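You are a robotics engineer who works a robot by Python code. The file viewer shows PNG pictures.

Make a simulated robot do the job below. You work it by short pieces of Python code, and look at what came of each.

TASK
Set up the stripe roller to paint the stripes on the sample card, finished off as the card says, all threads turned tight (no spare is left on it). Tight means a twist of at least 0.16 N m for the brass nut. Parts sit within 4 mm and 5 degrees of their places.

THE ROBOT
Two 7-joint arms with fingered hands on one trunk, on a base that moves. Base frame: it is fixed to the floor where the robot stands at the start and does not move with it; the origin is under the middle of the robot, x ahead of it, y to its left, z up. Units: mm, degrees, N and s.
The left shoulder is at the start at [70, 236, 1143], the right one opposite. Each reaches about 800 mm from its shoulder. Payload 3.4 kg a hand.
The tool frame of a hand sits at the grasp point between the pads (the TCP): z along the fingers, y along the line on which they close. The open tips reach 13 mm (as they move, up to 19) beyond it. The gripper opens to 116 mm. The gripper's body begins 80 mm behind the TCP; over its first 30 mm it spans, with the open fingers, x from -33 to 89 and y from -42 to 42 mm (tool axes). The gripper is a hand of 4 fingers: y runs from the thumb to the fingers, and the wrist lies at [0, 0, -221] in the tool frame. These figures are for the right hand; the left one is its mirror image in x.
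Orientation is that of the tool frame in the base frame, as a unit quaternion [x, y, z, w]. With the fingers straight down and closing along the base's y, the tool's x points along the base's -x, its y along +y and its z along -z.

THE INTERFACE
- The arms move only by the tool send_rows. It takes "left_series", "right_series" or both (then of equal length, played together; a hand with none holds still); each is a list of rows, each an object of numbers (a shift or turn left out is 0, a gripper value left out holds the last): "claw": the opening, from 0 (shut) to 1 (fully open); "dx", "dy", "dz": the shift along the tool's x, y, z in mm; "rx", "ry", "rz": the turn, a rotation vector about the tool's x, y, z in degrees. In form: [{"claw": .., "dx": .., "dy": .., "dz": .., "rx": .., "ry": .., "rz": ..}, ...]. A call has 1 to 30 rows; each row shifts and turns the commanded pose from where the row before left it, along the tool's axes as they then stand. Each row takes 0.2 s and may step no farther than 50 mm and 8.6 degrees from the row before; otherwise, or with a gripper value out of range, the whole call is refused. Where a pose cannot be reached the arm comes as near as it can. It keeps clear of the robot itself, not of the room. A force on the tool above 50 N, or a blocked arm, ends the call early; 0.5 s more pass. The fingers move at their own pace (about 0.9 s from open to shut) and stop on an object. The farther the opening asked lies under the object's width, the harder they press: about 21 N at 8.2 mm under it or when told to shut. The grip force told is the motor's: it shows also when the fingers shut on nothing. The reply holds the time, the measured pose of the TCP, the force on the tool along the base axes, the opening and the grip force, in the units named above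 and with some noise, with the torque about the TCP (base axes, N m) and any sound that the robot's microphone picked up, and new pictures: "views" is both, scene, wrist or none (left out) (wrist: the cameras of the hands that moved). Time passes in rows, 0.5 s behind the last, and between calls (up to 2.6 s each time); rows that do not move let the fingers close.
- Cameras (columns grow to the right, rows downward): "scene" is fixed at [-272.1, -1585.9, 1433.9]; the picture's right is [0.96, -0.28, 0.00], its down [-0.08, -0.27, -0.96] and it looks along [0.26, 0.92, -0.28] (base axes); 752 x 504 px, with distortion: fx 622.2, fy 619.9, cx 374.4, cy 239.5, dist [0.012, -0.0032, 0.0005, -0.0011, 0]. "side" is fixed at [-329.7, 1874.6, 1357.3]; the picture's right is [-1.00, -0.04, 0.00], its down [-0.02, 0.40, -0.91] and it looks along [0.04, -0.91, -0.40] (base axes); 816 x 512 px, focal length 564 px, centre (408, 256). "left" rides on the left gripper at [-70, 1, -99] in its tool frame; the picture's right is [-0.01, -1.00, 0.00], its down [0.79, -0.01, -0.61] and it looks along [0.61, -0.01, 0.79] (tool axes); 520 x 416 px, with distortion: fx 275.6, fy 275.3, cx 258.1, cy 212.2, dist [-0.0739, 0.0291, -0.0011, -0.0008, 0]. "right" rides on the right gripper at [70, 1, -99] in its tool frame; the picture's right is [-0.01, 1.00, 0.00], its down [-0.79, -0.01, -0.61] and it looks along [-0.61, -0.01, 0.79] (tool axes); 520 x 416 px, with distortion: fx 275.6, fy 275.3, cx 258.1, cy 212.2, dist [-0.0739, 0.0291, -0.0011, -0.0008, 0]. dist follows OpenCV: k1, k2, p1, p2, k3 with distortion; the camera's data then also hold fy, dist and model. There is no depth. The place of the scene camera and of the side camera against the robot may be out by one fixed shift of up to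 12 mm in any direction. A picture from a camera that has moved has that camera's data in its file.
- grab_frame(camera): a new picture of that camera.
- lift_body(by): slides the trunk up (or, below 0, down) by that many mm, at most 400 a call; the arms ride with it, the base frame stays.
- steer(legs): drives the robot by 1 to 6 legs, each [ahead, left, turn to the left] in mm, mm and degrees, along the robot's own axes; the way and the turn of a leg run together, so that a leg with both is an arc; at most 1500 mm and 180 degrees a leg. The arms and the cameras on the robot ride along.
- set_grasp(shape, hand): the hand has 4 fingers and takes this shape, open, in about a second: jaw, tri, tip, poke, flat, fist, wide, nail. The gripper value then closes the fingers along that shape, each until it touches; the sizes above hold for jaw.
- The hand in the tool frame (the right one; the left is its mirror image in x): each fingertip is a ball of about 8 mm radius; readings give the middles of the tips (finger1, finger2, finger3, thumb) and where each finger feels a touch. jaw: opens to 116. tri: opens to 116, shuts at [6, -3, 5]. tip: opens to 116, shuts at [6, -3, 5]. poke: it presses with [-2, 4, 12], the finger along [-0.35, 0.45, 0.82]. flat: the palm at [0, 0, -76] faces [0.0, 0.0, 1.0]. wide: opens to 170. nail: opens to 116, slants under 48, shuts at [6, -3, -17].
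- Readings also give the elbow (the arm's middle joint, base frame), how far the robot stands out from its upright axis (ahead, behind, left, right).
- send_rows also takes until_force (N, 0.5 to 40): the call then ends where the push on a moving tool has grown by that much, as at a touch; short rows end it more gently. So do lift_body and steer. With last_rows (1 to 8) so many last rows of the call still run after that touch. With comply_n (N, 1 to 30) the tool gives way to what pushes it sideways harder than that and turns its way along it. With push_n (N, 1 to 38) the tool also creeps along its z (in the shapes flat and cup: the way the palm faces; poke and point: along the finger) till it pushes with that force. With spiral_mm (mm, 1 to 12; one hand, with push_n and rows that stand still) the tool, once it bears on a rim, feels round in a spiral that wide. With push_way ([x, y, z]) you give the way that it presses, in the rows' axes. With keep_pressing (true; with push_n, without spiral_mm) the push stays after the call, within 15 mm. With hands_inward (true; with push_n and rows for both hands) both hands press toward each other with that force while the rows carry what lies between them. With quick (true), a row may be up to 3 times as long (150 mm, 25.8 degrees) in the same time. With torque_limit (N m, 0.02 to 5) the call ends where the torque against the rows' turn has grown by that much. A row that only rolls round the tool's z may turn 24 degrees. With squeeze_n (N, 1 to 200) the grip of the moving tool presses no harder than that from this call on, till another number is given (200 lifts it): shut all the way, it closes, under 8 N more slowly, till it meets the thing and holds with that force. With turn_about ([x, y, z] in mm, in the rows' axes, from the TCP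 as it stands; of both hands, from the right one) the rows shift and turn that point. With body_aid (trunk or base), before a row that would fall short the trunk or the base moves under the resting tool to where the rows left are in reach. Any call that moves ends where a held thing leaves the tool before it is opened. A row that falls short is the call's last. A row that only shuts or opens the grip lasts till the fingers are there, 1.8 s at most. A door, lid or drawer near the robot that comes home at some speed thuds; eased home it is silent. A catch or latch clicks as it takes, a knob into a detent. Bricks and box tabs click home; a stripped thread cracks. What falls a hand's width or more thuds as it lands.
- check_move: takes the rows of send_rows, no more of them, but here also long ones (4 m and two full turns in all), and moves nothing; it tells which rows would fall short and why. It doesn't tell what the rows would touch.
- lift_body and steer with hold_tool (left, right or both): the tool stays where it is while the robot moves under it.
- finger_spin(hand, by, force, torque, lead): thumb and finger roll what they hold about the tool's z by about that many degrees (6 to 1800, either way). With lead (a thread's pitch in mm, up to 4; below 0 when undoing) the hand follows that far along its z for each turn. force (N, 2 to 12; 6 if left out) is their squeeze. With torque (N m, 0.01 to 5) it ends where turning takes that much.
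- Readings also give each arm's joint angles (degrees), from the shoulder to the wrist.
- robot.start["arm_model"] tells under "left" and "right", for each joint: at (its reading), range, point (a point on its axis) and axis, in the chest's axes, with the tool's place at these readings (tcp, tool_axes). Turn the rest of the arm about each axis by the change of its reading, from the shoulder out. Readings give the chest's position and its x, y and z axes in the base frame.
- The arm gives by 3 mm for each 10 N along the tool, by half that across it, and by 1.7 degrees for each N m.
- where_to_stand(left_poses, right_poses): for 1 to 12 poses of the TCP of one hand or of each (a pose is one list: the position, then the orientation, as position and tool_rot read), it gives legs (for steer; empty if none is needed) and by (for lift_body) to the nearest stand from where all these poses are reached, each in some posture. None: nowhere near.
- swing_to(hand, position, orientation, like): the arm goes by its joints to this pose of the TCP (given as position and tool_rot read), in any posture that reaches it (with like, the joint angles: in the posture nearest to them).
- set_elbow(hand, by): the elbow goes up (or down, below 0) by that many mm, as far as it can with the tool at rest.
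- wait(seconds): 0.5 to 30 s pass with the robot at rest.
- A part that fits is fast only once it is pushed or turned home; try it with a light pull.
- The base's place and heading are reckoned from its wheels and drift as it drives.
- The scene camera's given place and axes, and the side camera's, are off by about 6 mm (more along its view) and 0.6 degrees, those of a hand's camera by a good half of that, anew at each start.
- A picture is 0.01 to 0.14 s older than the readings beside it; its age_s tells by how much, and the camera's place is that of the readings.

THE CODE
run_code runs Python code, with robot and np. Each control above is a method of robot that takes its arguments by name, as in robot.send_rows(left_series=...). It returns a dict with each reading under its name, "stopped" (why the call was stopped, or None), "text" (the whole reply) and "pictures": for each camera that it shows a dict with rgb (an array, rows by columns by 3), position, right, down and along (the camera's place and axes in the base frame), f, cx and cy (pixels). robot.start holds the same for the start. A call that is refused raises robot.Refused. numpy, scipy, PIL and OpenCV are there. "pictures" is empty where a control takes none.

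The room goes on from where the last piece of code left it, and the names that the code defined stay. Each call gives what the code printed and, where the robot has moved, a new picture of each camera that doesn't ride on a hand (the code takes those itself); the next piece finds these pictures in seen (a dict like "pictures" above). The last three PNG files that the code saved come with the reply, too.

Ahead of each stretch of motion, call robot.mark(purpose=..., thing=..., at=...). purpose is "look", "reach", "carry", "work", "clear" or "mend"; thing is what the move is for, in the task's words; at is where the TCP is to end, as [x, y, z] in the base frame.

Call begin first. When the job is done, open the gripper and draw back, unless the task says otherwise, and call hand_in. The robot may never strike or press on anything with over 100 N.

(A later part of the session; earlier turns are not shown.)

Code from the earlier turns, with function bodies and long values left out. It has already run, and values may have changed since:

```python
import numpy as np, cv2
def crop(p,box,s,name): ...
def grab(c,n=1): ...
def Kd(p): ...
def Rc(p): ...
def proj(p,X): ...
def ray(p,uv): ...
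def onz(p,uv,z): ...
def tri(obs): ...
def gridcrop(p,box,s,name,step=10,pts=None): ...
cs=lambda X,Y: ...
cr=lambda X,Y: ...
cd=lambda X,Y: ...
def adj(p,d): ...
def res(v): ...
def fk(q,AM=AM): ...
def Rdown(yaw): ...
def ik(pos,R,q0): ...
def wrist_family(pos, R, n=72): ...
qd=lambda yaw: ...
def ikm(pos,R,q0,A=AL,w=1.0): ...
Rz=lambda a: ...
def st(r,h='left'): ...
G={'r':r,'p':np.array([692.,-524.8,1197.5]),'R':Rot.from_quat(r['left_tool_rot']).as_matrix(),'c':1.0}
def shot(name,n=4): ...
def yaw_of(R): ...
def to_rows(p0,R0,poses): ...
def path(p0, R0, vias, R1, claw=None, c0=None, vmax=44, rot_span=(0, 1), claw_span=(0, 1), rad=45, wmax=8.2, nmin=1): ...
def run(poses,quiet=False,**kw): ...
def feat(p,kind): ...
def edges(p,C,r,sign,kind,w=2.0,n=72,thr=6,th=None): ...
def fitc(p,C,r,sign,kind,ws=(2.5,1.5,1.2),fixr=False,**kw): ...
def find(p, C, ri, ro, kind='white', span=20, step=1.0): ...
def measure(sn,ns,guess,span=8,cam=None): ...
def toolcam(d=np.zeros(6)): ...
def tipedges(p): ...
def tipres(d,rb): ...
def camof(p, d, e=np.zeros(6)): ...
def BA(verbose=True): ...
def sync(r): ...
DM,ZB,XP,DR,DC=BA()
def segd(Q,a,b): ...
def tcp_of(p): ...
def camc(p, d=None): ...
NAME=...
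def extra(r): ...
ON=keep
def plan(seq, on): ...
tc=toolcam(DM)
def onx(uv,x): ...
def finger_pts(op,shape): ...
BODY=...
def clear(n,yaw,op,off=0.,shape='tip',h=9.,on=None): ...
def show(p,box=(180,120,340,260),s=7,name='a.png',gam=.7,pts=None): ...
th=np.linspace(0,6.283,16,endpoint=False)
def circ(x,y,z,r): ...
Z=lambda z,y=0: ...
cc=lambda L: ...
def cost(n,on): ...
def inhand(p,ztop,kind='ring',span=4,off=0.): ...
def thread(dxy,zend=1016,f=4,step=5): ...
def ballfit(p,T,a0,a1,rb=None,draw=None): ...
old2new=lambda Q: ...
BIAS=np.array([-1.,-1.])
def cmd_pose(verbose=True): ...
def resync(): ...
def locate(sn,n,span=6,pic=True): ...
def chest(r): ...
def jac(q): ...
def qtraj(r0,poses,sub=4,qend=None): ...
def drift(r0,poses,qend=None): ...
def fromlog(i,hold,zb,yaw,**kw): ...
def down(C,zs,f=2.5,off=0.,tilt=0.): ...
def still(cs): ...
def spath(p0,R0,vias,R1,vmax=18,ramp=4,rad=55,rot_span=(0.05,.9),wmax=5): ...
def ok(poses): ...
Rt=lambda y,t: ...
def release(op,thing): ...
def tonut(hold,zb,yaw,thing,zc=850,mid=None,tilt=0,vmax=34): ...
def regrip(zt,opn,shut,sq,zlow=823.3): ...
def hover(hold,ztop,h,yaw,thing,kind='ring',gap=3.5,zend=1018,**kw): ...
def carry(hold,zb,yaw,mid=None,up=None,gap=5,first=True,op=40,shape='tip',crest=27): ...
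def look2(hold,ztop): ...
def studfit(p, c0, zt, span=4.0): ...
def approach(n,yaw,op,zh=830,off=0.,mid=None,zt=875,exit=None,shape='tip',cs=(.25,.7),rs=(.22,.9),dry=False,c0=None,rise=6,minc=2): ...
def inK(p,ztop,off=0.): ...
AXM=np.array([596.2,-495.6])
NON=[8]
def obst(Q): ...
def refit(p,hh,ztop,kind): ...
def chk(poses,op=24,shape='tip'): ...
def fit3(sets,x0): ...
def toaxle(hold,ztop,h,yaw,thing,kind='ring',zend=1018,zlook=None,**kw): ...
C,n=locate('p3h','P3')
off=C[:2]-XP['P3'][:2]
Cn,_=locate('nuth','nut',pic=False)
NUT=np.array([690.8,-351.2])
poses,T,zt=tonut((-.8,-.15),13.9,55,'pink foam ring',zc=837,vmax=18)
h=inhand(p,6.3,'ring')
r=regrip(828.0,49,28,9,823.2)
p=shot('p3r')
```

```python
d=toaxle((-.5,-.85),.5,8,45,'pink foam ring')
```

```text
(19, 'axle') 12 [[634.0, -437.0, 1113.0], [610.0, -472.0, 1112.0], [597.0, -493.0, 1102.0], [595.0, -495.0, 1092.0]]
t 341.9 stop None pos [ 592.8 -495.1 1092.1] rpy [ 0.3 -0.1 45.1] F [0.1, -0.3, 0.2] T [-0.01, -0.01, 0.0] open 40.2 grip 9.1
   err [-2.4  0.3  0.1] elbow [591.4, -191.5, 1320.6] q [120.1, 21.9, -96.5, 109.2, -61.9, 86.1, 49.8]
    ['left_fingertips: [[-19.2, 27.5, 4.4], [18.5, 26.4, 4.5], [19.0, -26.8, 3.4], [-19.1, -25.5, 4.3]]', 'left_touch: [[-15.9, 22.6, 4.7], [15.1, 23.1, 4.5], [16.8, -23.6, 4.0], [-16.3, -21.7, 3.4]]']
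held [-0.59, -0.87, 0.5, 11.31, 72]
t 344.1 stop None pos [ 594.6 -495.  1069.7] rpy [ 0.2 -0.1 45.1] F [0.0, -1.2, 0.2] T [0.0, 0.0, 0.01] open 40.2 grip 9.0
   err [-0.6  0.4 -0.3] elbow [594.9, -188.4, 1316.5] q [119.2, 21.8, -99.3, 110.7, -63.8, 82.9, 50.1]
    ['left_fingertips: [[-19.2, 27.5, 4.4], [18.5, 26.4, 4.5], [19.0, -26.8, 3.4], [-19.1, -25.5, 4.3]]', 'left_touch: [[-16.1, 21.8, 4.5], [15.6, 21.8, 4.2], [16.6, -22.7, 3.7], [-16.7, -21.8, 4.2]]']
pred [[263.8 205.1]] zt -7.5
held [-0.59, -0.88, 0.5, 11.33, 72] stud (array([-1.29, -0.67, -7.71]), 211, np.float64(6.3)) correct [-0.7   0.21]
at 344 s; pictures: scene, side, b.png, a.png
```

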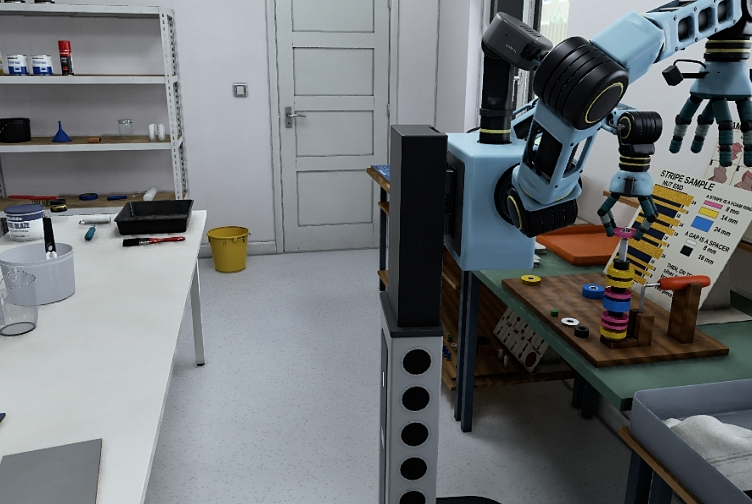

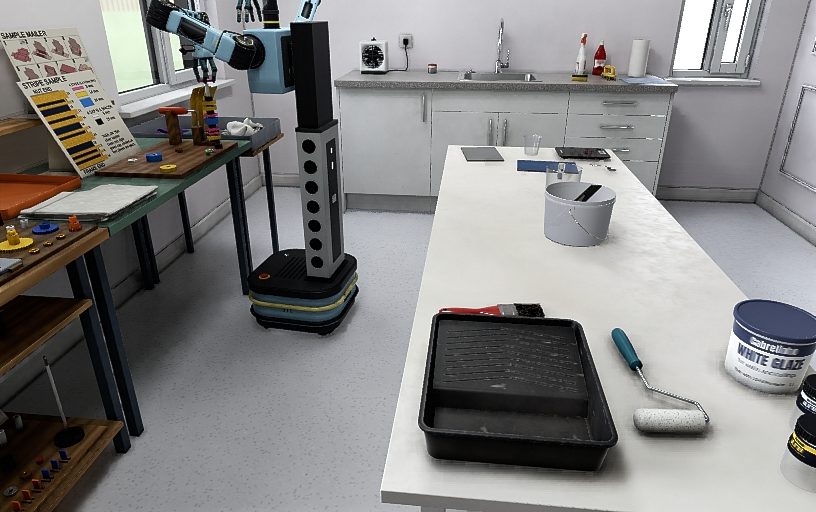

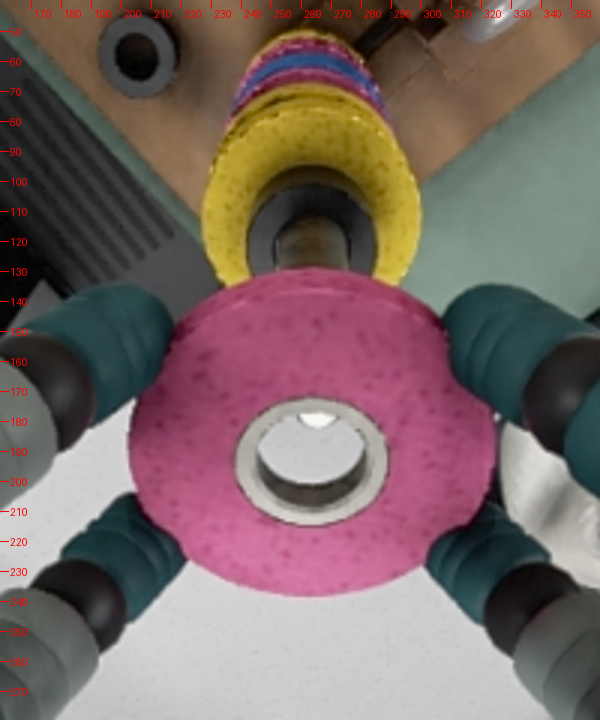

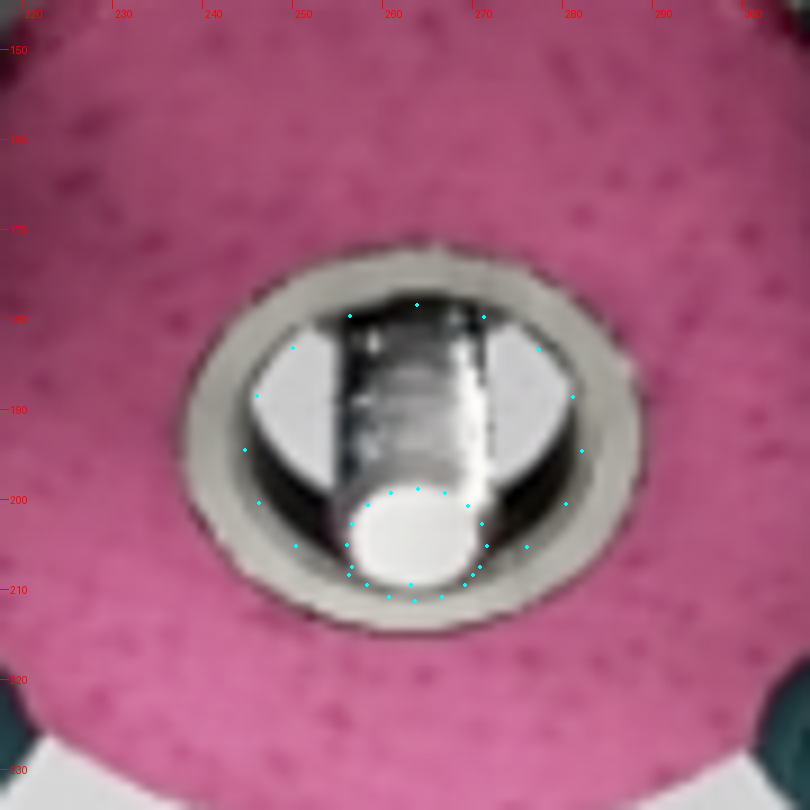

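```python
r=thread((-.6,.2),zend=1021,f=4)
if r['stopped']:resync()
assert not r['stopped']
NON[0]=15
def approach(n,yaw,op,zh=830,off=0.,mid=None,zt=875,exit=None,shape='tip',cs=(.25,.7),rs=(.22,.9),dry=False,c0=None,rise=6,minc=2,lift=0,bias=None):
    T=XP[n][:2]+(BIAS if bias is None else bias)-(Rdown(yaw)@[off,0,0])[:2];p0=G['p'].copy();out=-G['R'][:,0]*[1,1,0]
    if not dry:robot.mark(purpose='reach',thing=NAME[n[0]],at=[*map(float,T),792 if shape=='nail' else 814])
    ax=G['R'].T@(np.array([*AXM,0])-p0*[1,1,0])
    f=[(p0+[0,0,lift],G['R'],G['c'] if c0 is None else c0/116)] if lift else []
    p1=p0+[0,0,lift]
    v=[p1+out*(exit or 92-ax[0])+[0,0,rise]]+(mid or [])+[[*T,zt],[*T,zh]]
    poses=f+path(p1,G['R'],v,Rdown(yaw),claw=op/116,c0=G['c'] if c0 is None else c0/116,rot_span=rs,claw_span=cs,rad=45)
    ok(poses)
    worst=[]
    for q,Rq,c in poses:
        B=np.vstack([finger_pts(c*116,shape if c*116<55 else 'tip'),BODY]);Q=q+B[:,:3]@Rq.T;o=obst(Q);o.pop('stack')
        worst.append(min((round(float((v-B[:,3]).min())),k) for k,v in o.items()))
    print(worst if dry else min(worst),len(poses))
    if dry:print([q.round().tolist() for q,_,_ in poses])
    else:assert min(worst)[0]>minc
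    return poses
r=release(54,'pink foam ring')
assert not any(r.get('left_touch') or [])
poses=approach('W3',92,38,zh=840,zt=890,off=-19,cs=(.3,.7),lift=12,rise=12,rs=(.3,.9),bias=np.array([-1,1.5]))
r=run(poses);extra(r)
C,n=locate('w3h','W3')
```

```text
t 346.6 stop None pos [ 594.5 -494.8 1020.2] rpy [ 0.4 -0.  45.1] F [-1.2, 0.1, 0.0] T [-0.02, 0.01, 0.0] open 39.3 grip 8.9
   err [-1.   0.  -0.8] elbow [603.7, -190.8, 1300.0] q [115.1, 21.4, -103.6, 113.4, -69.7, 77.7, 52.1]
    ['left_fingertips: [[-19.2, 27.5, 4.4], [18.5, 26.4, 4.5], [19.0, -26.8, 3.4], [-18.6, -27.3, 4.3]]', 'left_touch: [[-15.6, 21.2, 3.3], [16.1, 22.1, 4.7], [17.5, -23.2, 4.2], [-16.8, -23.2, 4.5]]']
    ['left_fingertips: [[-19.6, 34.6, 4.4], [18.9, 34.9, 4.1], [19.0, -34.9, 3.9], [-18.7, -34.8, 4.3]]']
(4, 'axle') 13
t 351.7 stop None pos [ 808.5 -219.5  839.4] rpy [-0.1 -0.2 91.9] F [0.4, 0.3, -0.2] T [0.0, 0.03, 0.03] open 38.2 grip 0.1
   err [ 0.7 -0.3 -0.6] elbow [574.3, -68.1, 1194.4] q [94.1, 50.3, -120.0, 82.3, -83.4, 63.8, 41.8]
    ['left_fingertips: [[-18.1, 26.7, 5.0], [19.0, 27.0, 5.3], [19.0, -27.3, 4.5], [-17.8, -26.6, 4.2]]']
W3 seen [ 807.7 -199.7  808.5] 8.37 71 15.63 72 shift [-0.4  2. ] in tool [-19.4  -0.6  31.5]
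at 352 s; pictures: scene, side, b.png, a.png
```

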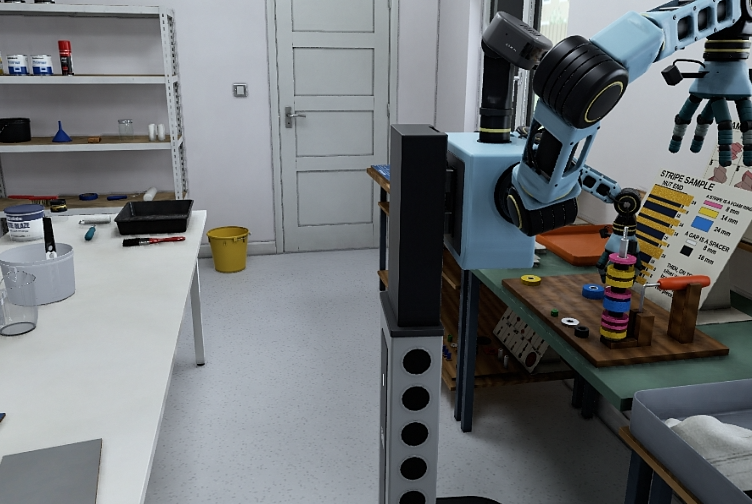

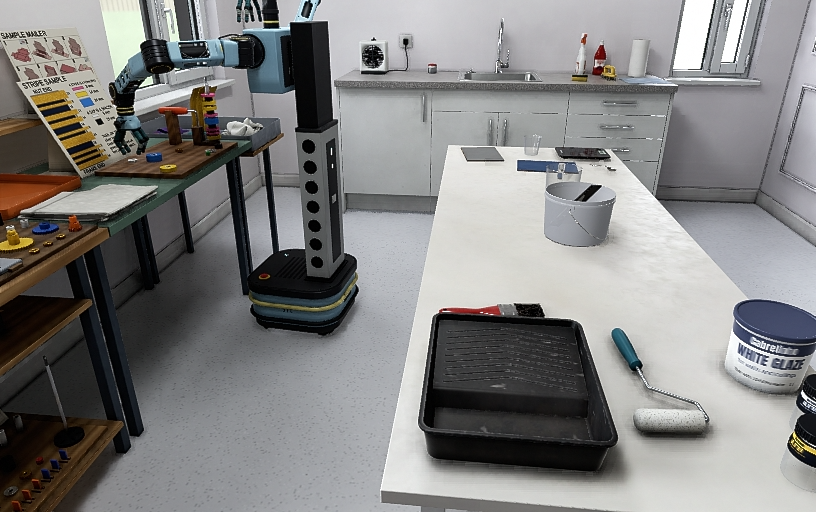

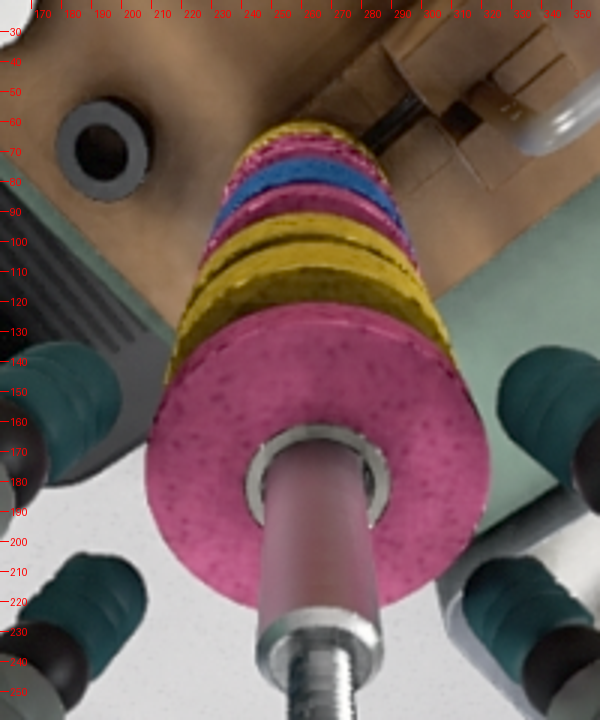

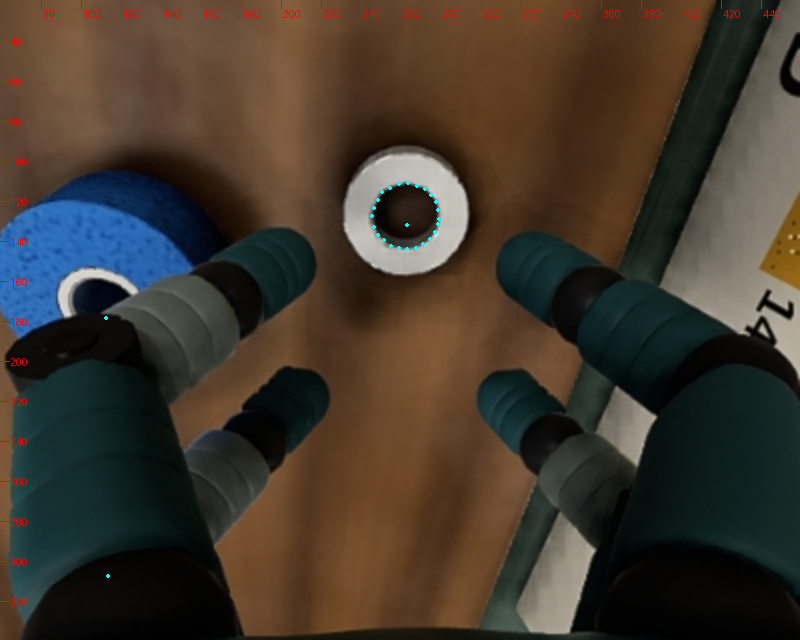

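```python
r=down(C,(835,830,825,820,816.5,814,812.5,811,809.5,808),f=3,off=-19,tilt=1.3);extra(r)
assert G['p'][2]<815.5
p=shot('w3d');h=inhand(p,5.5,'W',off=-19);print(h)
show(p,(160,60,360,260),4,'b.png')
assert abs(h[0][0]+19)<1.3
r=run(still([None]*3+[21]*4),squeeze_n=5,push_n=4);extra(r);resync()
p=shot('w3g');show(p,(160,60,360,260),4,'a.png')
for z_ in (4,5,6):print(inhand(p,z_,'W',off=-19))
```

```text
t 353.8 stop stopped in row 8 (left hand): the force on the tool changed by as much as was asked; the commanded pose now lies on the row's line, as far along as the tool got pos [ 806.5 -218.4  813.5] rpy [ 0.1  1.2 91.9] F [-0.1, -0.1, -0.7] T [0.0, -0.01, 0.01] open 38.1 grip 0.1
   err [-1.7  0.2  5.5] elbow [577.8, -70.7, 1180.5] q [90.3, 49.4, -119.5, 79.4, -82.8, 60.4, 39.8]
cmd [ 808.14 -218.62  814.36] [1.000e-02 1.280e+00 9.192e+01] rms 0.14 was [ 808.2 -218.6  808. ]
    ['left_fingertips: [[-18.1, 26.7, 5.0], [19.0, 27.0, 5.3], [19.0, -27.3, 4.5], [-17.8, -26.6, 4.2]]']
[[-20.09, 0.19, 5.48, 8.29, 65], [-19.92, 0.15, 5.48, 15.46, 70]]
t 355.8 stop None pos [ 806.1 -218.5  813.3] rpy [ 0.   1.1 91.9] F [0.5, 0.0, 3.9] T [0.06, 0.07, 0.02] open 22.0 grip 3.9
   err [-2.   0.1 -1.1] elbow [577.8, -73.3, 1178.6] q [90.2, 49.3, -119.5, 79.3, -83.0, 60.3, 39.9]
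    ['left_fingertips: [[-19.0, 22.6, 5.3], [19.5, 8.5, 0.9], [19.1, -9.6, 1.8], [-18.7, -20.3, 5.2]]', 'left_touch: [[-19.9, 17.8, 7.5], -, -, [-19.9, -16.0, 7.9]]']
cmd [ 808.21 -218.28  812.52] [1.000e-02 1.290e+00 9.198e+01] rms 0.1 was [ 808.1 -218.6  814.4]
[[-20.85, 0.56, 3.96, 8.17, 72], [-20.69, 0.56, 3.96, 15.3, 58]]
[[-20.38, 0.55, 4.97, 8.25, 72], [-20.21, 0.54, 4.97, 15.45, 58]]
[[-19.91, 0.53, 5.98, 8.33, 72], [-19.74, 0.53, 5.98, 15.6, 58]]
at 356 s; pictures: scene, side, b.png, a.png
```

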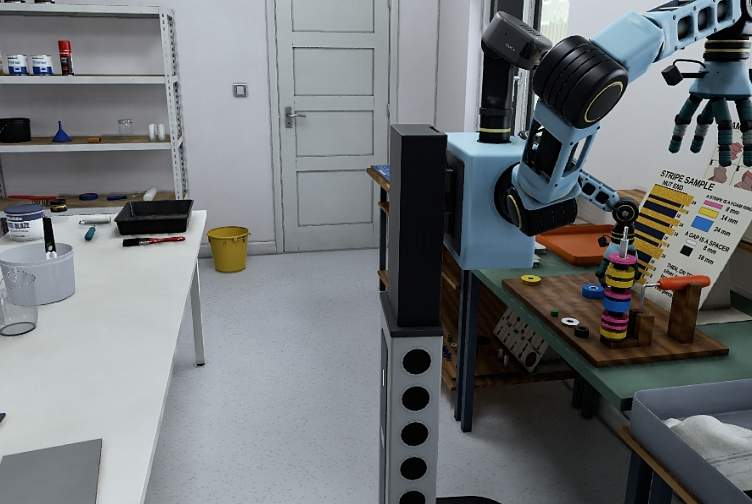

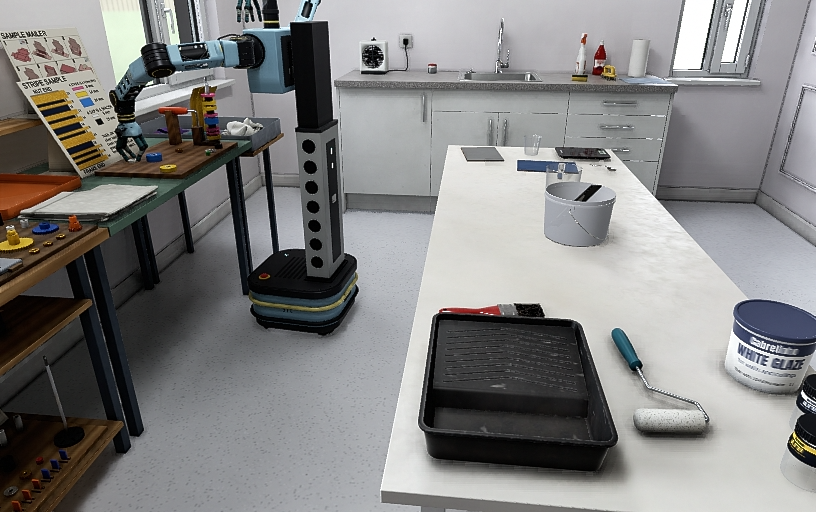

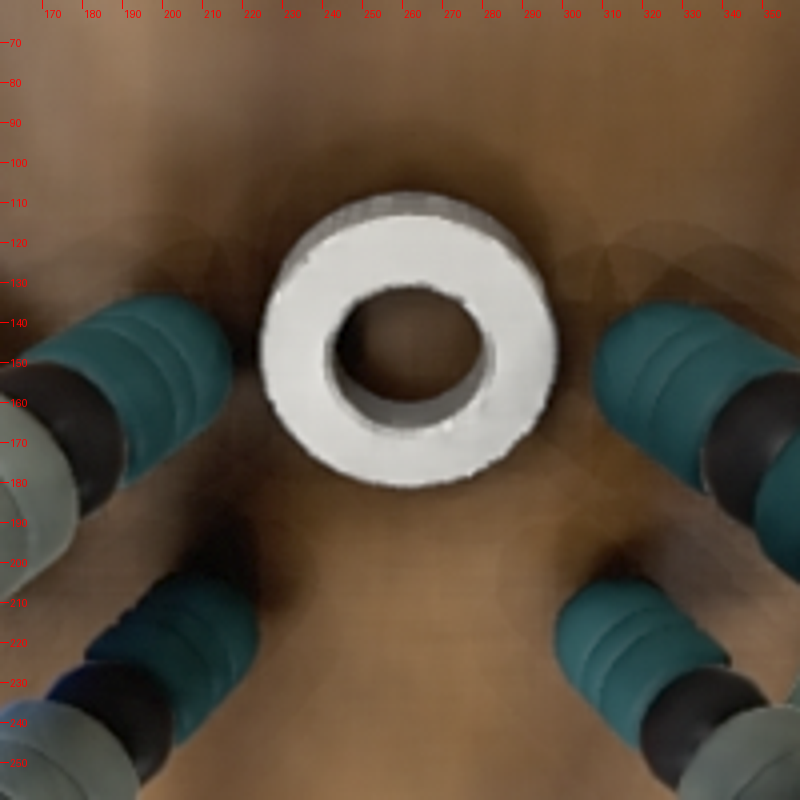

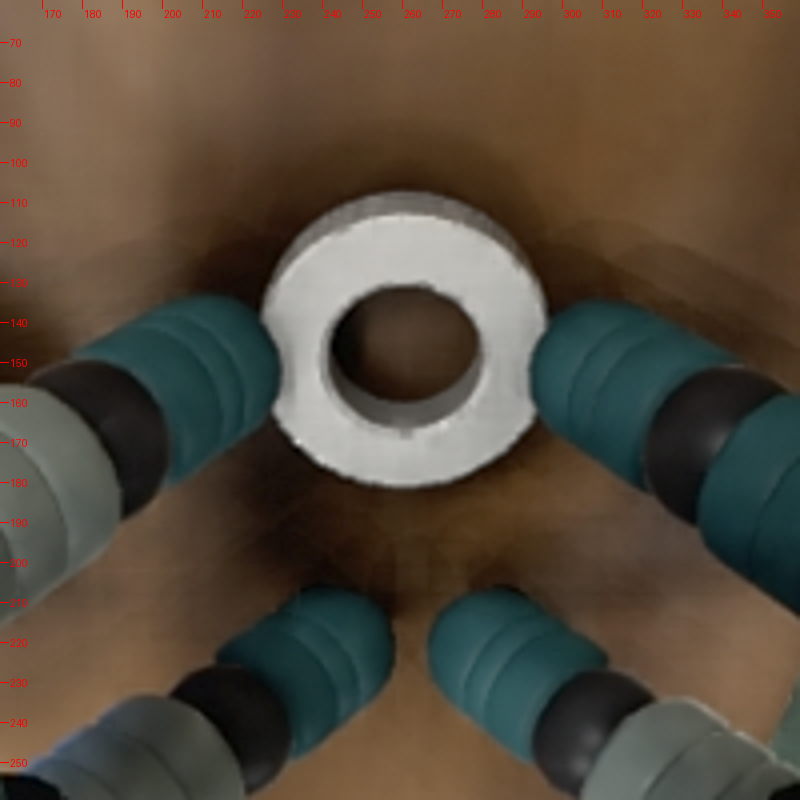

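```python
R=Rt(85,1);hold=np.array([-19.8,.4,14.2]);T=NUT-(R@hold)[:2];zt=813.7-(R@hold)[2];p0=G['p'].copy()
robot.mark(purpose='carry',thing='white spacer',at=[*map(float,T),float(zt)])
f=[(p0+[0,0,5],G['R'],None)]
poses=f+path(f[0][0],G['R'],[[p0[0],p0[1]-8,826],[795,-288,828],[*(T+[28,22]),838],[*T,837],[*T,zt+4]],R,rot_span=(.1,.85),rad=22,vmax=34)
ok(poses);print([q.round().tolist() for q,_,_ in poses],zt,min(chk(poses)))
r=run(poses);extra(r)
if r['stopped']:resync()
p=shot('w3n');show(p,(160,60,360,260),4,'a.png',pts=proj(camc(p),np.c_[NUT[0]+4.9*np.cos(th),NUT[1]+4.9*np.sin(th),813.7+0*th]))
for z_ in (6,7,8):print(z_,inhand(p,z_,'W',off=-19.5))
```

```text
[[808.0, -218.0, 818.0], [807.0, -230.0, 824.0], [801.0, -259.0, 827.0], [789.0, -290.0, 829.0], [764.0, -312.0, 832.0], [738.0, -333.0, 835.0], [711.0, -354.0, 838.0], [694.0, -367.0, 836.0], [689.0, -371.0, 832.0]] 828.243394918679 (53, 'card')
t 359.0 stop None pos [ 689.1 -370.   831.8] rpy [-0.  1. 85.] F [-0.5, 0.0, -0.5] T [0.01, 0.0, 0.04] open 21.4 grip 0.9
   err [-0.4  0.7 -0.4] elbow [601.4, -109.9, 1195.4] q [94.1, 39.7, -120.4, 106.6, -95.0, 61.5, 72.2]
    ['left_fingertips: [[-19.0, 22.6, 5.3], [18.4, 12.7, 3.0], [18.8, -12.9, 3.1], [-18.7, -20.3, 5.2]]', 'left_touch: [[-18.0, 16.4, 7.4], -, -, [-19.5, -14.3, 7.0]]']
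6 [[-20.53, 0.84, 5.98, 8.22, 72], [-20.36, 0.88, 5.98, 15.41, 55]]
7 [[-20.06, 0.83, 6.99, 8.3, 72], [-19.9, 0.86, 6.99, 15.56, 55]]
8 [[-19.6, 0.81, 8.0, 8.37, 72], [-19.43, 0.85, 8.0, 15.7, 55]]
at 359 s; pictures: scene, side, a.png
```

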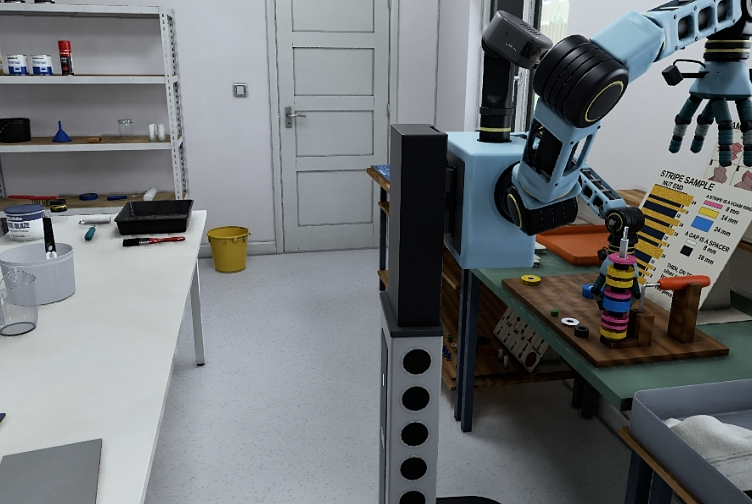

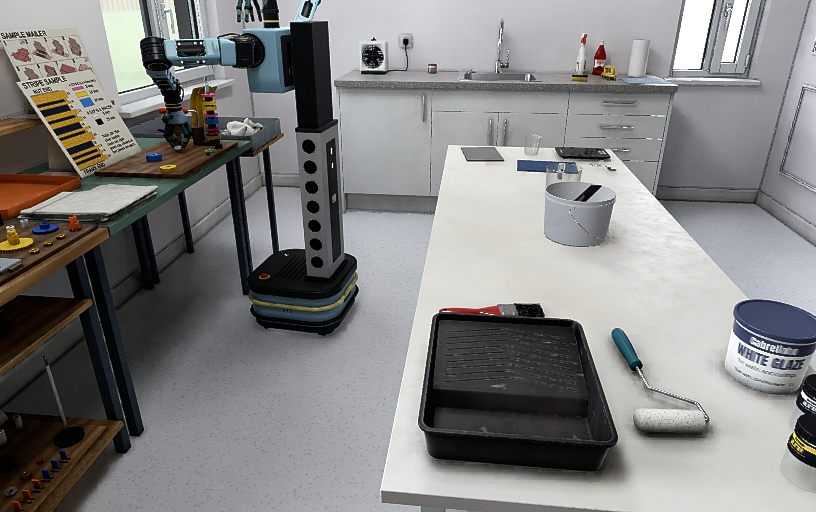

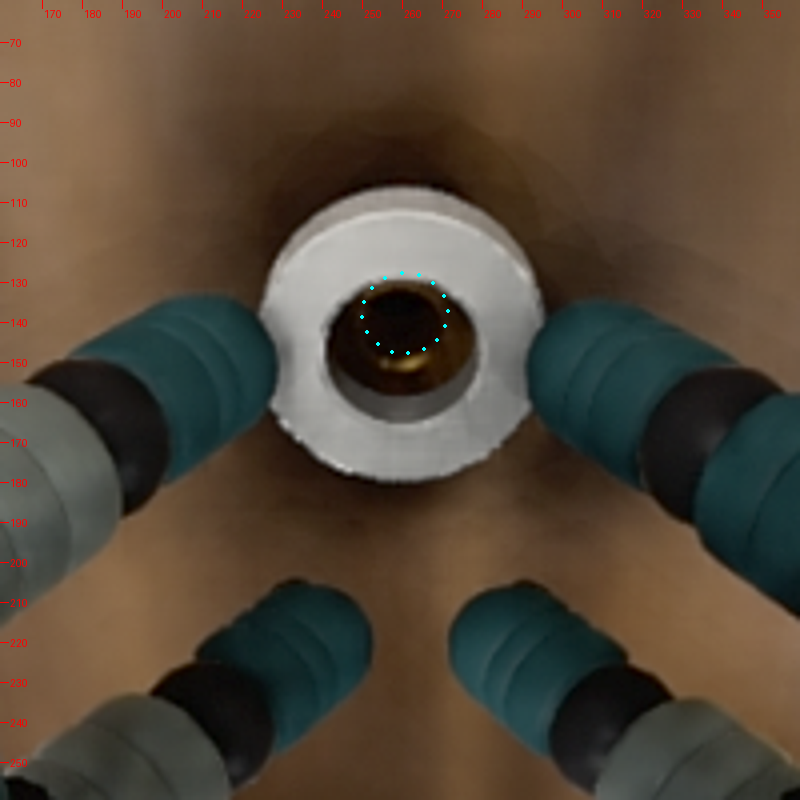

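```python
r=regrip(829.3,35,19,7,823.0)
p=shot('w3r');show(p,(160,60,360,260),4,'a.png')
for z_ in (0,1,2):print(z_,inhand(p,z_,'W',off=-19.5))
ON.discard('W3')
```

```text
t 360.6 stop stopped in row 4 (left hand): the force on the tool changed by as much as was asked; the commanded pose now lies on the row's line, as far along as the tool got pos [ 689.7 -371.1  828.8] rpy [ 0.   0.9 85. ] F [0.1, 1.1, 0.5] T [0.07, 0.03, 0.0] open 21.7 grip 2.8
cmd [ 689.67 -371.15  829.07] [1.000e-02 9.600e-01 8.503e+01] rms 0.09 was [ 689.5 -370.7  827.8]
t 363.4 stop None pos [ 689.9 -371.6  822.3] rpy [ 0.   0.9 85. ] F [0.0, -0.3, 0.0] T [0.0, -0.01, -0.01] open 22.0 grip 7.2
   err [ 0.2 -0.5 -0.7] elbow [603.9, -113.7, 1190.3] q [92.9, 38.8, -120.7, 105.7, -95.9, 60.7, 72.6]
    ['left_fingertips: [[-19.3, 21.1, 5.0], [19.1, 9.3, -0.1], [18.4, -8.7, 1.5], [-18.8, -20.3, 4.3]]', 'left_touch: [[-18.3, 16.4, 4.8], -, -, [-19.5, -14.4, 5.0]]']
0 [[-21.02, 0.32, -0.03, 8.27, 72], [-20.79, 0.31, -0.02, 15.47, 59]]
1 [[-20.53, 0.3, 0.98, 8.35, 72], [-20.31, 0.29, 0.99, 15.62, 59]]
2 [[-20.04, 0.28, 1.99, 8.43, 72], [-19.82, 0.27, 1.99, 15.78, 59]]
at 363 s; pictures: scene, side, a.png
```

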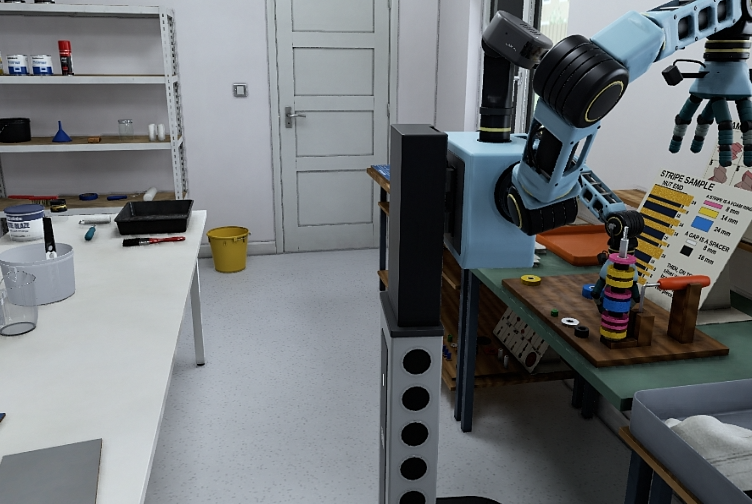

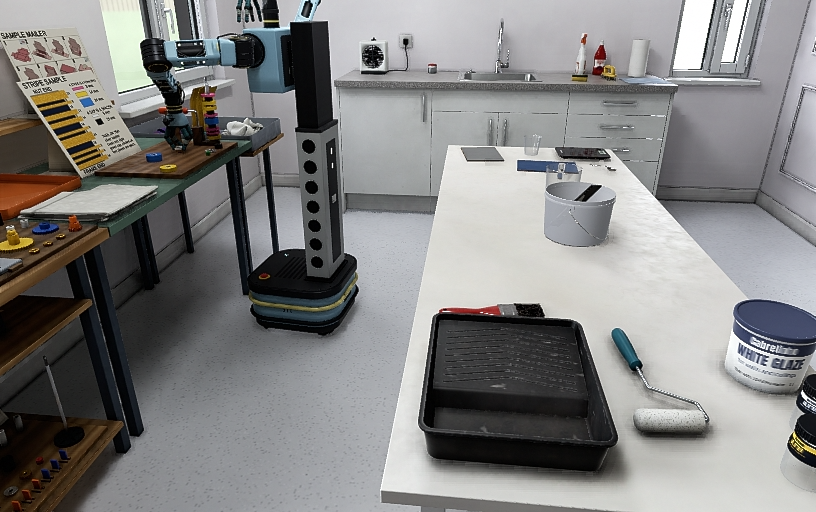

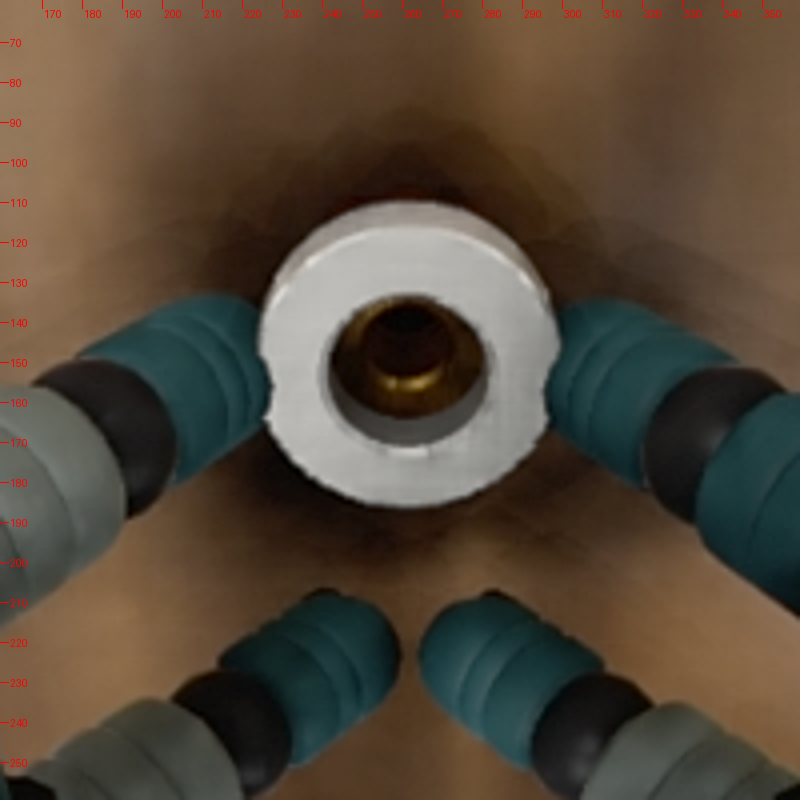

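```python
d=toaxle((-20.4,.3),1,8,45,'white spacer',kind='W',op=24,zend=1028)
```

```text
(20, 'axle') 12 [[625.0, -454.0, 1113.0], [599.0, -488.0, 1113.0], [584.0, -508.0, 1102.0], [582.0, -510.0, 1092.0]]
t 367.0 stop None pos [ 582.4 -510.6 1093.9] rpy [ 0.1 -0.1 45.2] F [0.1, 0.0, 0.5] T [0.02, 0.02, 0.01] open 21.5 grip 6.9
   err [ 0.4 -0.4  1.4] elbow [593.6, -206.1, 1318.9] q [118.3, 19.2, -94.1, 108.6, -63.1, 86.8, 52.9]
    ['left_fingertips: [[-19.3, 21.1, 5.0], [18.7, 7.8, 1.0], [18.4, -8.7, 1.5], [-18.8, -20.3, 4.3]]', 'left_touch: [[-17.8, 15.3, 5.1], -, -, [-19.4, -14.8, 5.2]]']
held [-20.64, 0.29, 1.0, 8.46, 52]
t 368.5 stop None pos [ 582.5 -509.9 1072.5] rpy [ 0.1 -0.1 45.2] F [0.3, -0.6, -0.4] T [0.01, 0.01, -0.03] open 21.5 grip 6.6
   err [0.7 0.5 2. ] elbow [596.2, -204.9, 1315.4] q [117.3, 19.0, -96.7, 110.2, -65.0, 83.8, 53.5]
    ['left_fingertips: [[-19.3, 21.1, 5.0], [18.7, 7.8, 1.0], [18.4, -8.7, 1.5], [-18.8, -20.3, 4.3]]', 'left_touch: [[-17.7, 15.8, 4.9], -, -, [-18.9, -14.9, 5.1]]']
pred [[261.8 162.2]] zt -7.0
held [-20.64, 0.29, 1.0, 8.46, 52] stud (array([-24.64,   0.69,  -5.6 ]), 120, np.float64(44.1)) correct [-4.   0.4]
at 369 s; pictures: scene, side, b.png, a.png
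```

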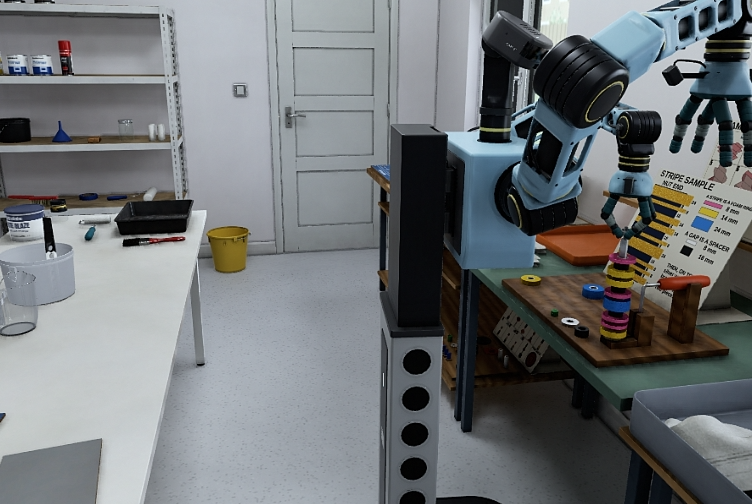

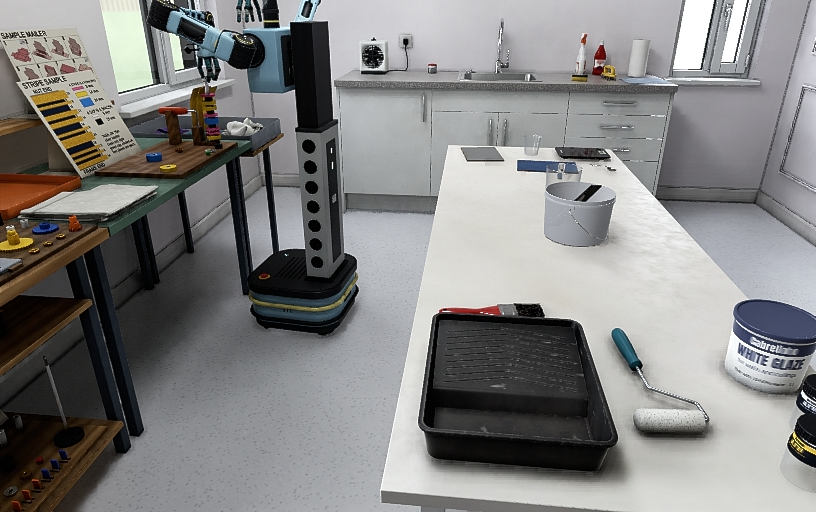

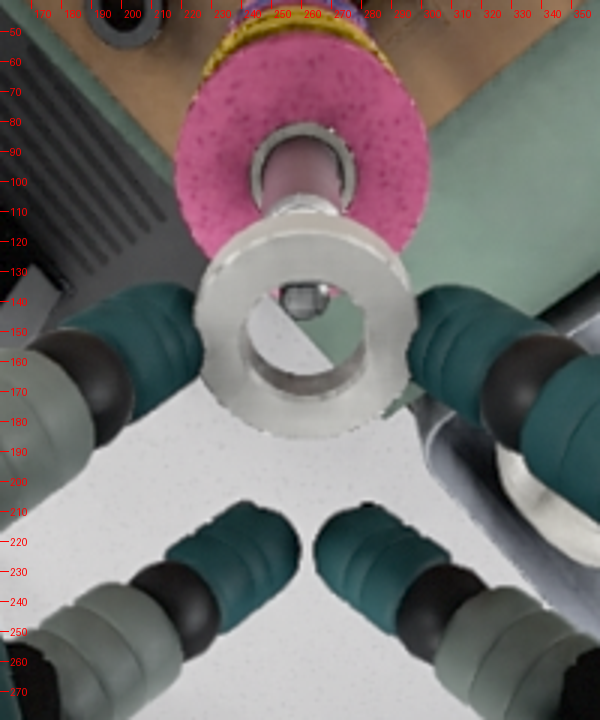

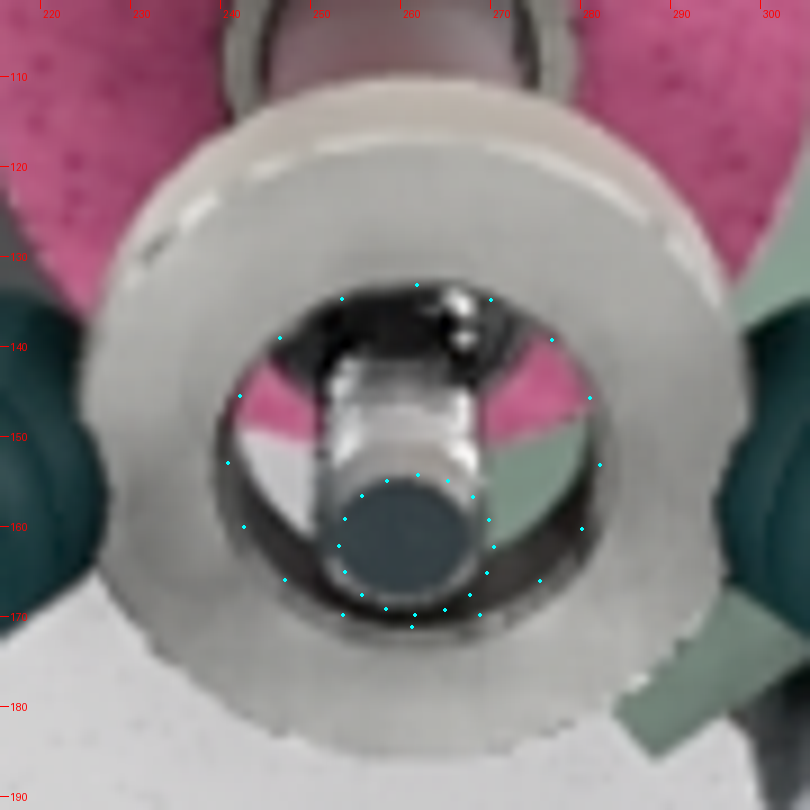

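```python
s=onz(tc,np.array([[259.9,161.3]]),-5.8)[0];d=s[:2]-[-20.6,.3];print(d)
r=thread(d,zend=1029,f=3)
if r['stopped']:resync()
assert not r['stopped']
r=release(46,'white spacer');NON[0]=16
assert not any(r.get('left_touch') or [])
poses=approach('B2',45,57,zh=847,zt=895,cs=(0,.4),lift=10,rise=10,bias=np.array([-1,1.]),minc=0)
r=run(poses);extra(r)
C,n=locate('b2h','B2')
```

```text
[0.2014709  0.69880266]
t 370.8 stop None pos [ 582.  -508.4 1029.9] rpy [-0.  -0.1 45.2] F [0.5, -0.7, -0.2] T [0.01, -0.01, -0.01] open 21.5 grip 6.6
   err [0.8 1.6 0.9] elbow [604.8, -206.8, 1298.1] q [113.9, 18.6, -100.5, 112.7, -70.1, 79.3, 55.3]
    ['left_fingertips: [[-19.3, 21.1, 5.0], [18.7, 7.8, 1.0], [18.4, -8.7, 1.5], [-18.8, -20.3, 4.3]]', 'left_touch: [[-18.3, 16.1, 5.0], -, -, [-19.4, -15.4, 4.7]]']
    ['left_fingertips: [[-18.8, 32.0, 4.3], [19.4, 29.9, 5.4], [18.7, -29.4, 5.1], [-18.7, -30.7, 4.9]]']
(1, 'axle') 13
t 376.1 stop None pos [ 734.1 -221.9  847.1] rpy [-0.1  0.  45.2] F [0.2, 0.0, 0.2] T [-0.03, -0.02, 0.01] open 57.3 grip 0.0
   err [ 1.6 -1.   0.1] elbow [534.8, -20.7, 1197.1] q [95.0, 63.0, -118.8, 104.4, -94.1, 65.8, 6.9]
    ['left_fingertips: [[-18.5, 35.9, 5.5], [18.9, 35.8, 5.9], [18.9, -35.7, 5.0], [-19.2, -38.0, 5.4]]']
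B2 seen [ 733.  -220.4  824.1] 8.37 66 11.35 72 shift [-0.5  1.5] in tool [-0.6  0.  22.9]
at 376 s; pictures: scene, side, b.png, a.png
```

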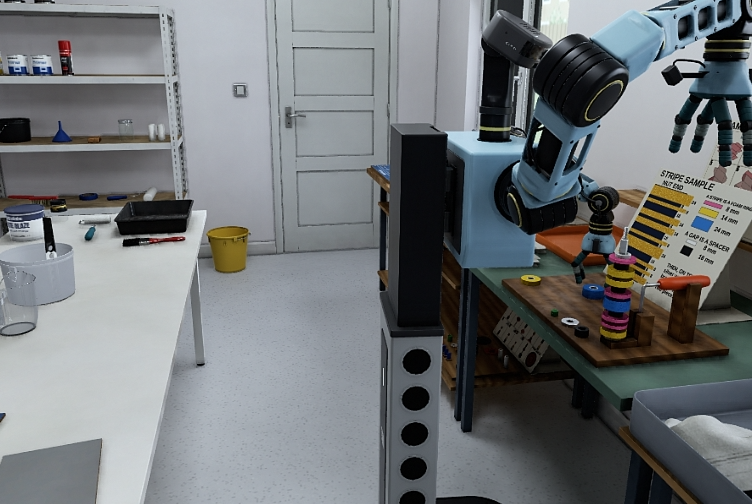

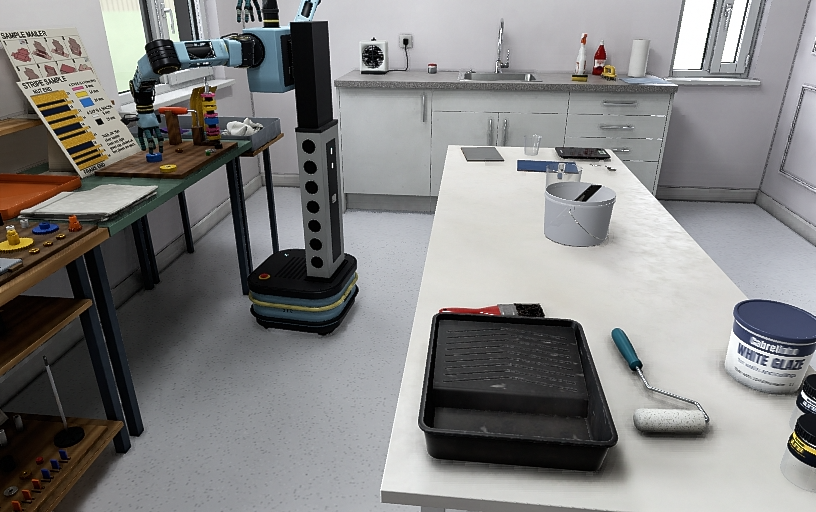

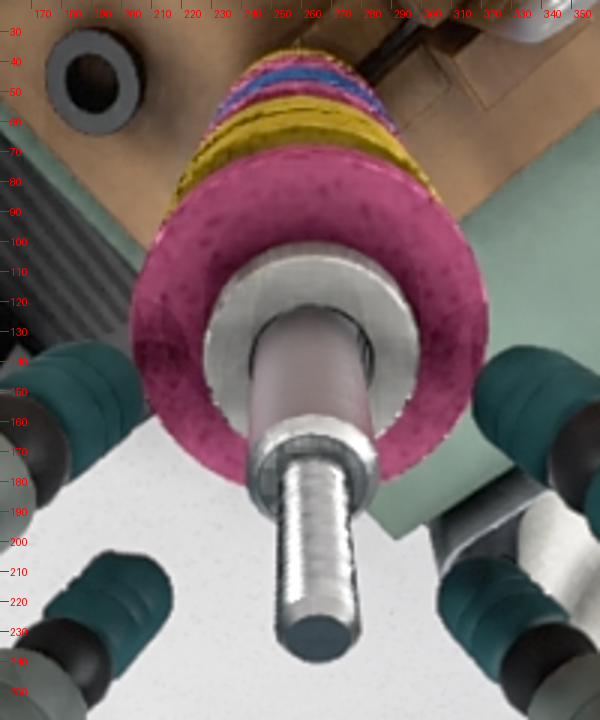

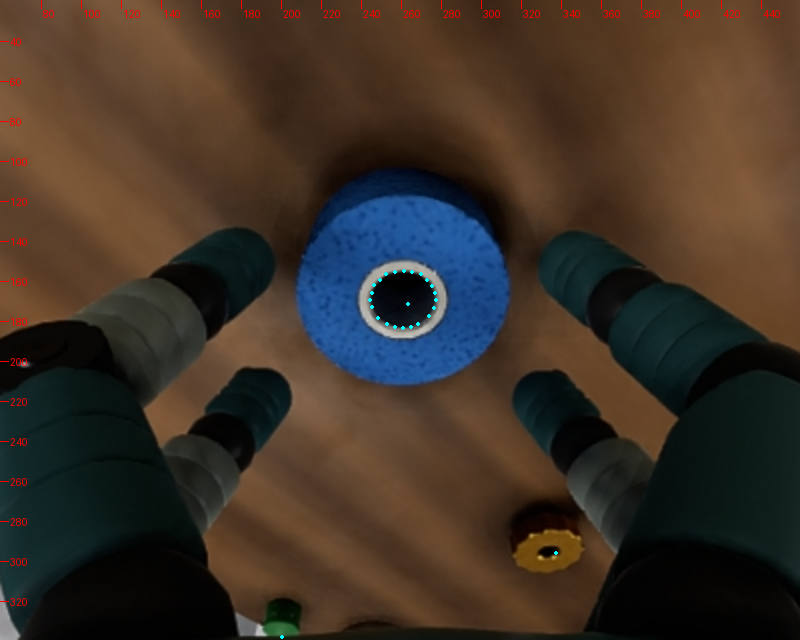

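```python
r=down(C,(841,836,831,826,822,821),f=2.5)
assert not r['stopped']
r=run(still([28,None,None]),squeeze_n=9);extra(r)
p=shot('b2g');show(p,(160,80,360,260),4,'a.png')
for z_ in (-4,-3,-2):print(inhand(p,z_,'ring'))
ON.discard('B2')
print(ON)
for off,op in ((0,40),(-19,48),(19,48)):
    print(off,[(y,*clear('washer',y,op,off=off)[0],*clear('washer',y,op,off=off)[1]) for y in range(-40,121,10)])
```

```text
t 377.6 stop None pos [ 733.1 -221.3  821.7] rpy [-0.1  0.  45. ] F [0.7, 0.5, 0.3] T [-0.02, 0.02, 0.02] open 57.3 grip 0.0
   err [ 0.2 -1.   0.7] elbow [543.5, -28.1, 1189.7] q [92.8, 60.8, -121.1, 101.7, -94.9, 61.6, 7.0]
t 378.9 stop None pos [ 733.  -221.3  821.6] rpy [-0.1  0.  45.2] F [-0.3, 0.5, -0.1] T [0.02, 0.0, -0.01] open 40.0 grip 9.3
   err [ 0.1 -1.   0.6] elbow [543.5, -28.1, 1189.7] q [92.8, 60.8, -121.1, 101.7, -94.9, 61.6, 7.0]
    ['left_fingertips: [[-19.1, 26.8, 4.3], [19.6, 28.8, 4.0], [19.1, -27.8, 4.5], [-19.1, -27.4, 4.0]]', 'left_touch: [[-15.4, 21.6, 4.6], [16.3, 23.8, 3.6], [16.2, -23.3, 4.0], [-15.2, -23.1, 3.4]]']
[[-0.67, -0.08, -4.0, 11.22, 72]]
[[0.03, -0.11, -3.0, 11.34, 72]]
[[0.74, -0.13, -2.0, 11.45, 72]]
{'nut', 'washer', 'cap', 'Y1', 'K1'}
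0 [(-40, 1.6, 'K1', 31.2, 'stack'), (-30, 2.9, 'cap', 38.1, 'stack'), (-20, 1.9, 'cap', 33.0, 'stack'), (-10, 3.7, 'cap', 30.4, 'stack'), (0, 7.0, 'K1', 30.9, 'stack'), (10, 3.2, 'K1', 34.3, 'stack'), (20, 1.6, 'K1', 32.8, 'stack'), (30, 2.6, 'K1', 30.4, 'stack'), (40, 1.9, 'cap', 31.0, 'stack'), (50, 2.8, 'cap', 34.5, 'stack'), (60, 6.3, 'cap', 40.5, 'stack'), (70, 11.2, 'cap', 45.5, 'stack'), (80, 16.5, 'cap', 45.5, 'stack'), (90, 21.8, 'K1', 45.5, 'stack'), (100, 16.2, 'K1', 45.5, 'stack'), (110, 11.0, 'K1', 45.5, 'stack'), (120, 6.3, 'K1', 45.5, 'stack')]
-19 [(-40, -11.9, 'cap', 39.6, 'stack'), (-30, -8.4, 'cap', 48.3, 'stack'), (-20, -1.0, 'cap', 46.5, 'stack'), (-10, 3.3, 'K1', 39.8, 'stack'), (0, 4.3, 'K1', 35.0, 'stack'), (10, 3.6, 'cap', 32.8, 'stack'), (20, -3.1, 'K1', 33.3, 'stack'), (30, -9.8, 'K1', 27.2, 'stack'), (40, -12.2, 'K1', 22.0, 'stack'), (50, -8.5, 'K1', 20.6, 'stack'), (60, -1.6, 'K1', 23.2, 'stack'), (70, -0.8, 'K1', 29.4, 'stack'), (80, 1.3, 'K1', 28.3, 'stack'), (90, -0.6, 'K1', 27.1, 'stack'), (100, -1.7, 'K1', 26.5, 'stack'), (110, -7.9, 'K1', 26.7, 'stack'), (120, -12.1, 'K1', 27.5, 'stack')]
19 [(-40, -3.8, 'K1', 26.8, 'stack'), (-30, 4.2, 'K1', 21.8, 'stack'), (-20, 4.5, 'K1', 20.6, 'stack'), (-10, 3.3, 'K1', 23.5, 'stack'), (0, 4.3, 'K1', 29.8, 'stack'), (10, 3.6, 'cap', 32.8, 'stack'), (20, 4.9, 'cap', 33.3, 'stack'), (30, 8.1, 'cap', 36.5, 'stack'), (40, -0.7, 'cap', 42.0, 'stack'), (50, -8.2, 'cap', 49.2, 'stack'), (60, -11.9, 'cap', 57.7, 'stack'), (70, -7.2, 'cap', 61.7, 'stack'), (80, -1.9, 'cap', 63.1, 'stack'), (90, -1.0, 'cap', 64.0, 'stack'), (100, 1.4, 'cap', 64.4, 'stack'), (110, -1.0, 'cap', 64.4, 'stack'), (120, -1.9, 'cap', 63.8, 'stack')]
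at 379 s; pictures: scene, side, a.png
```

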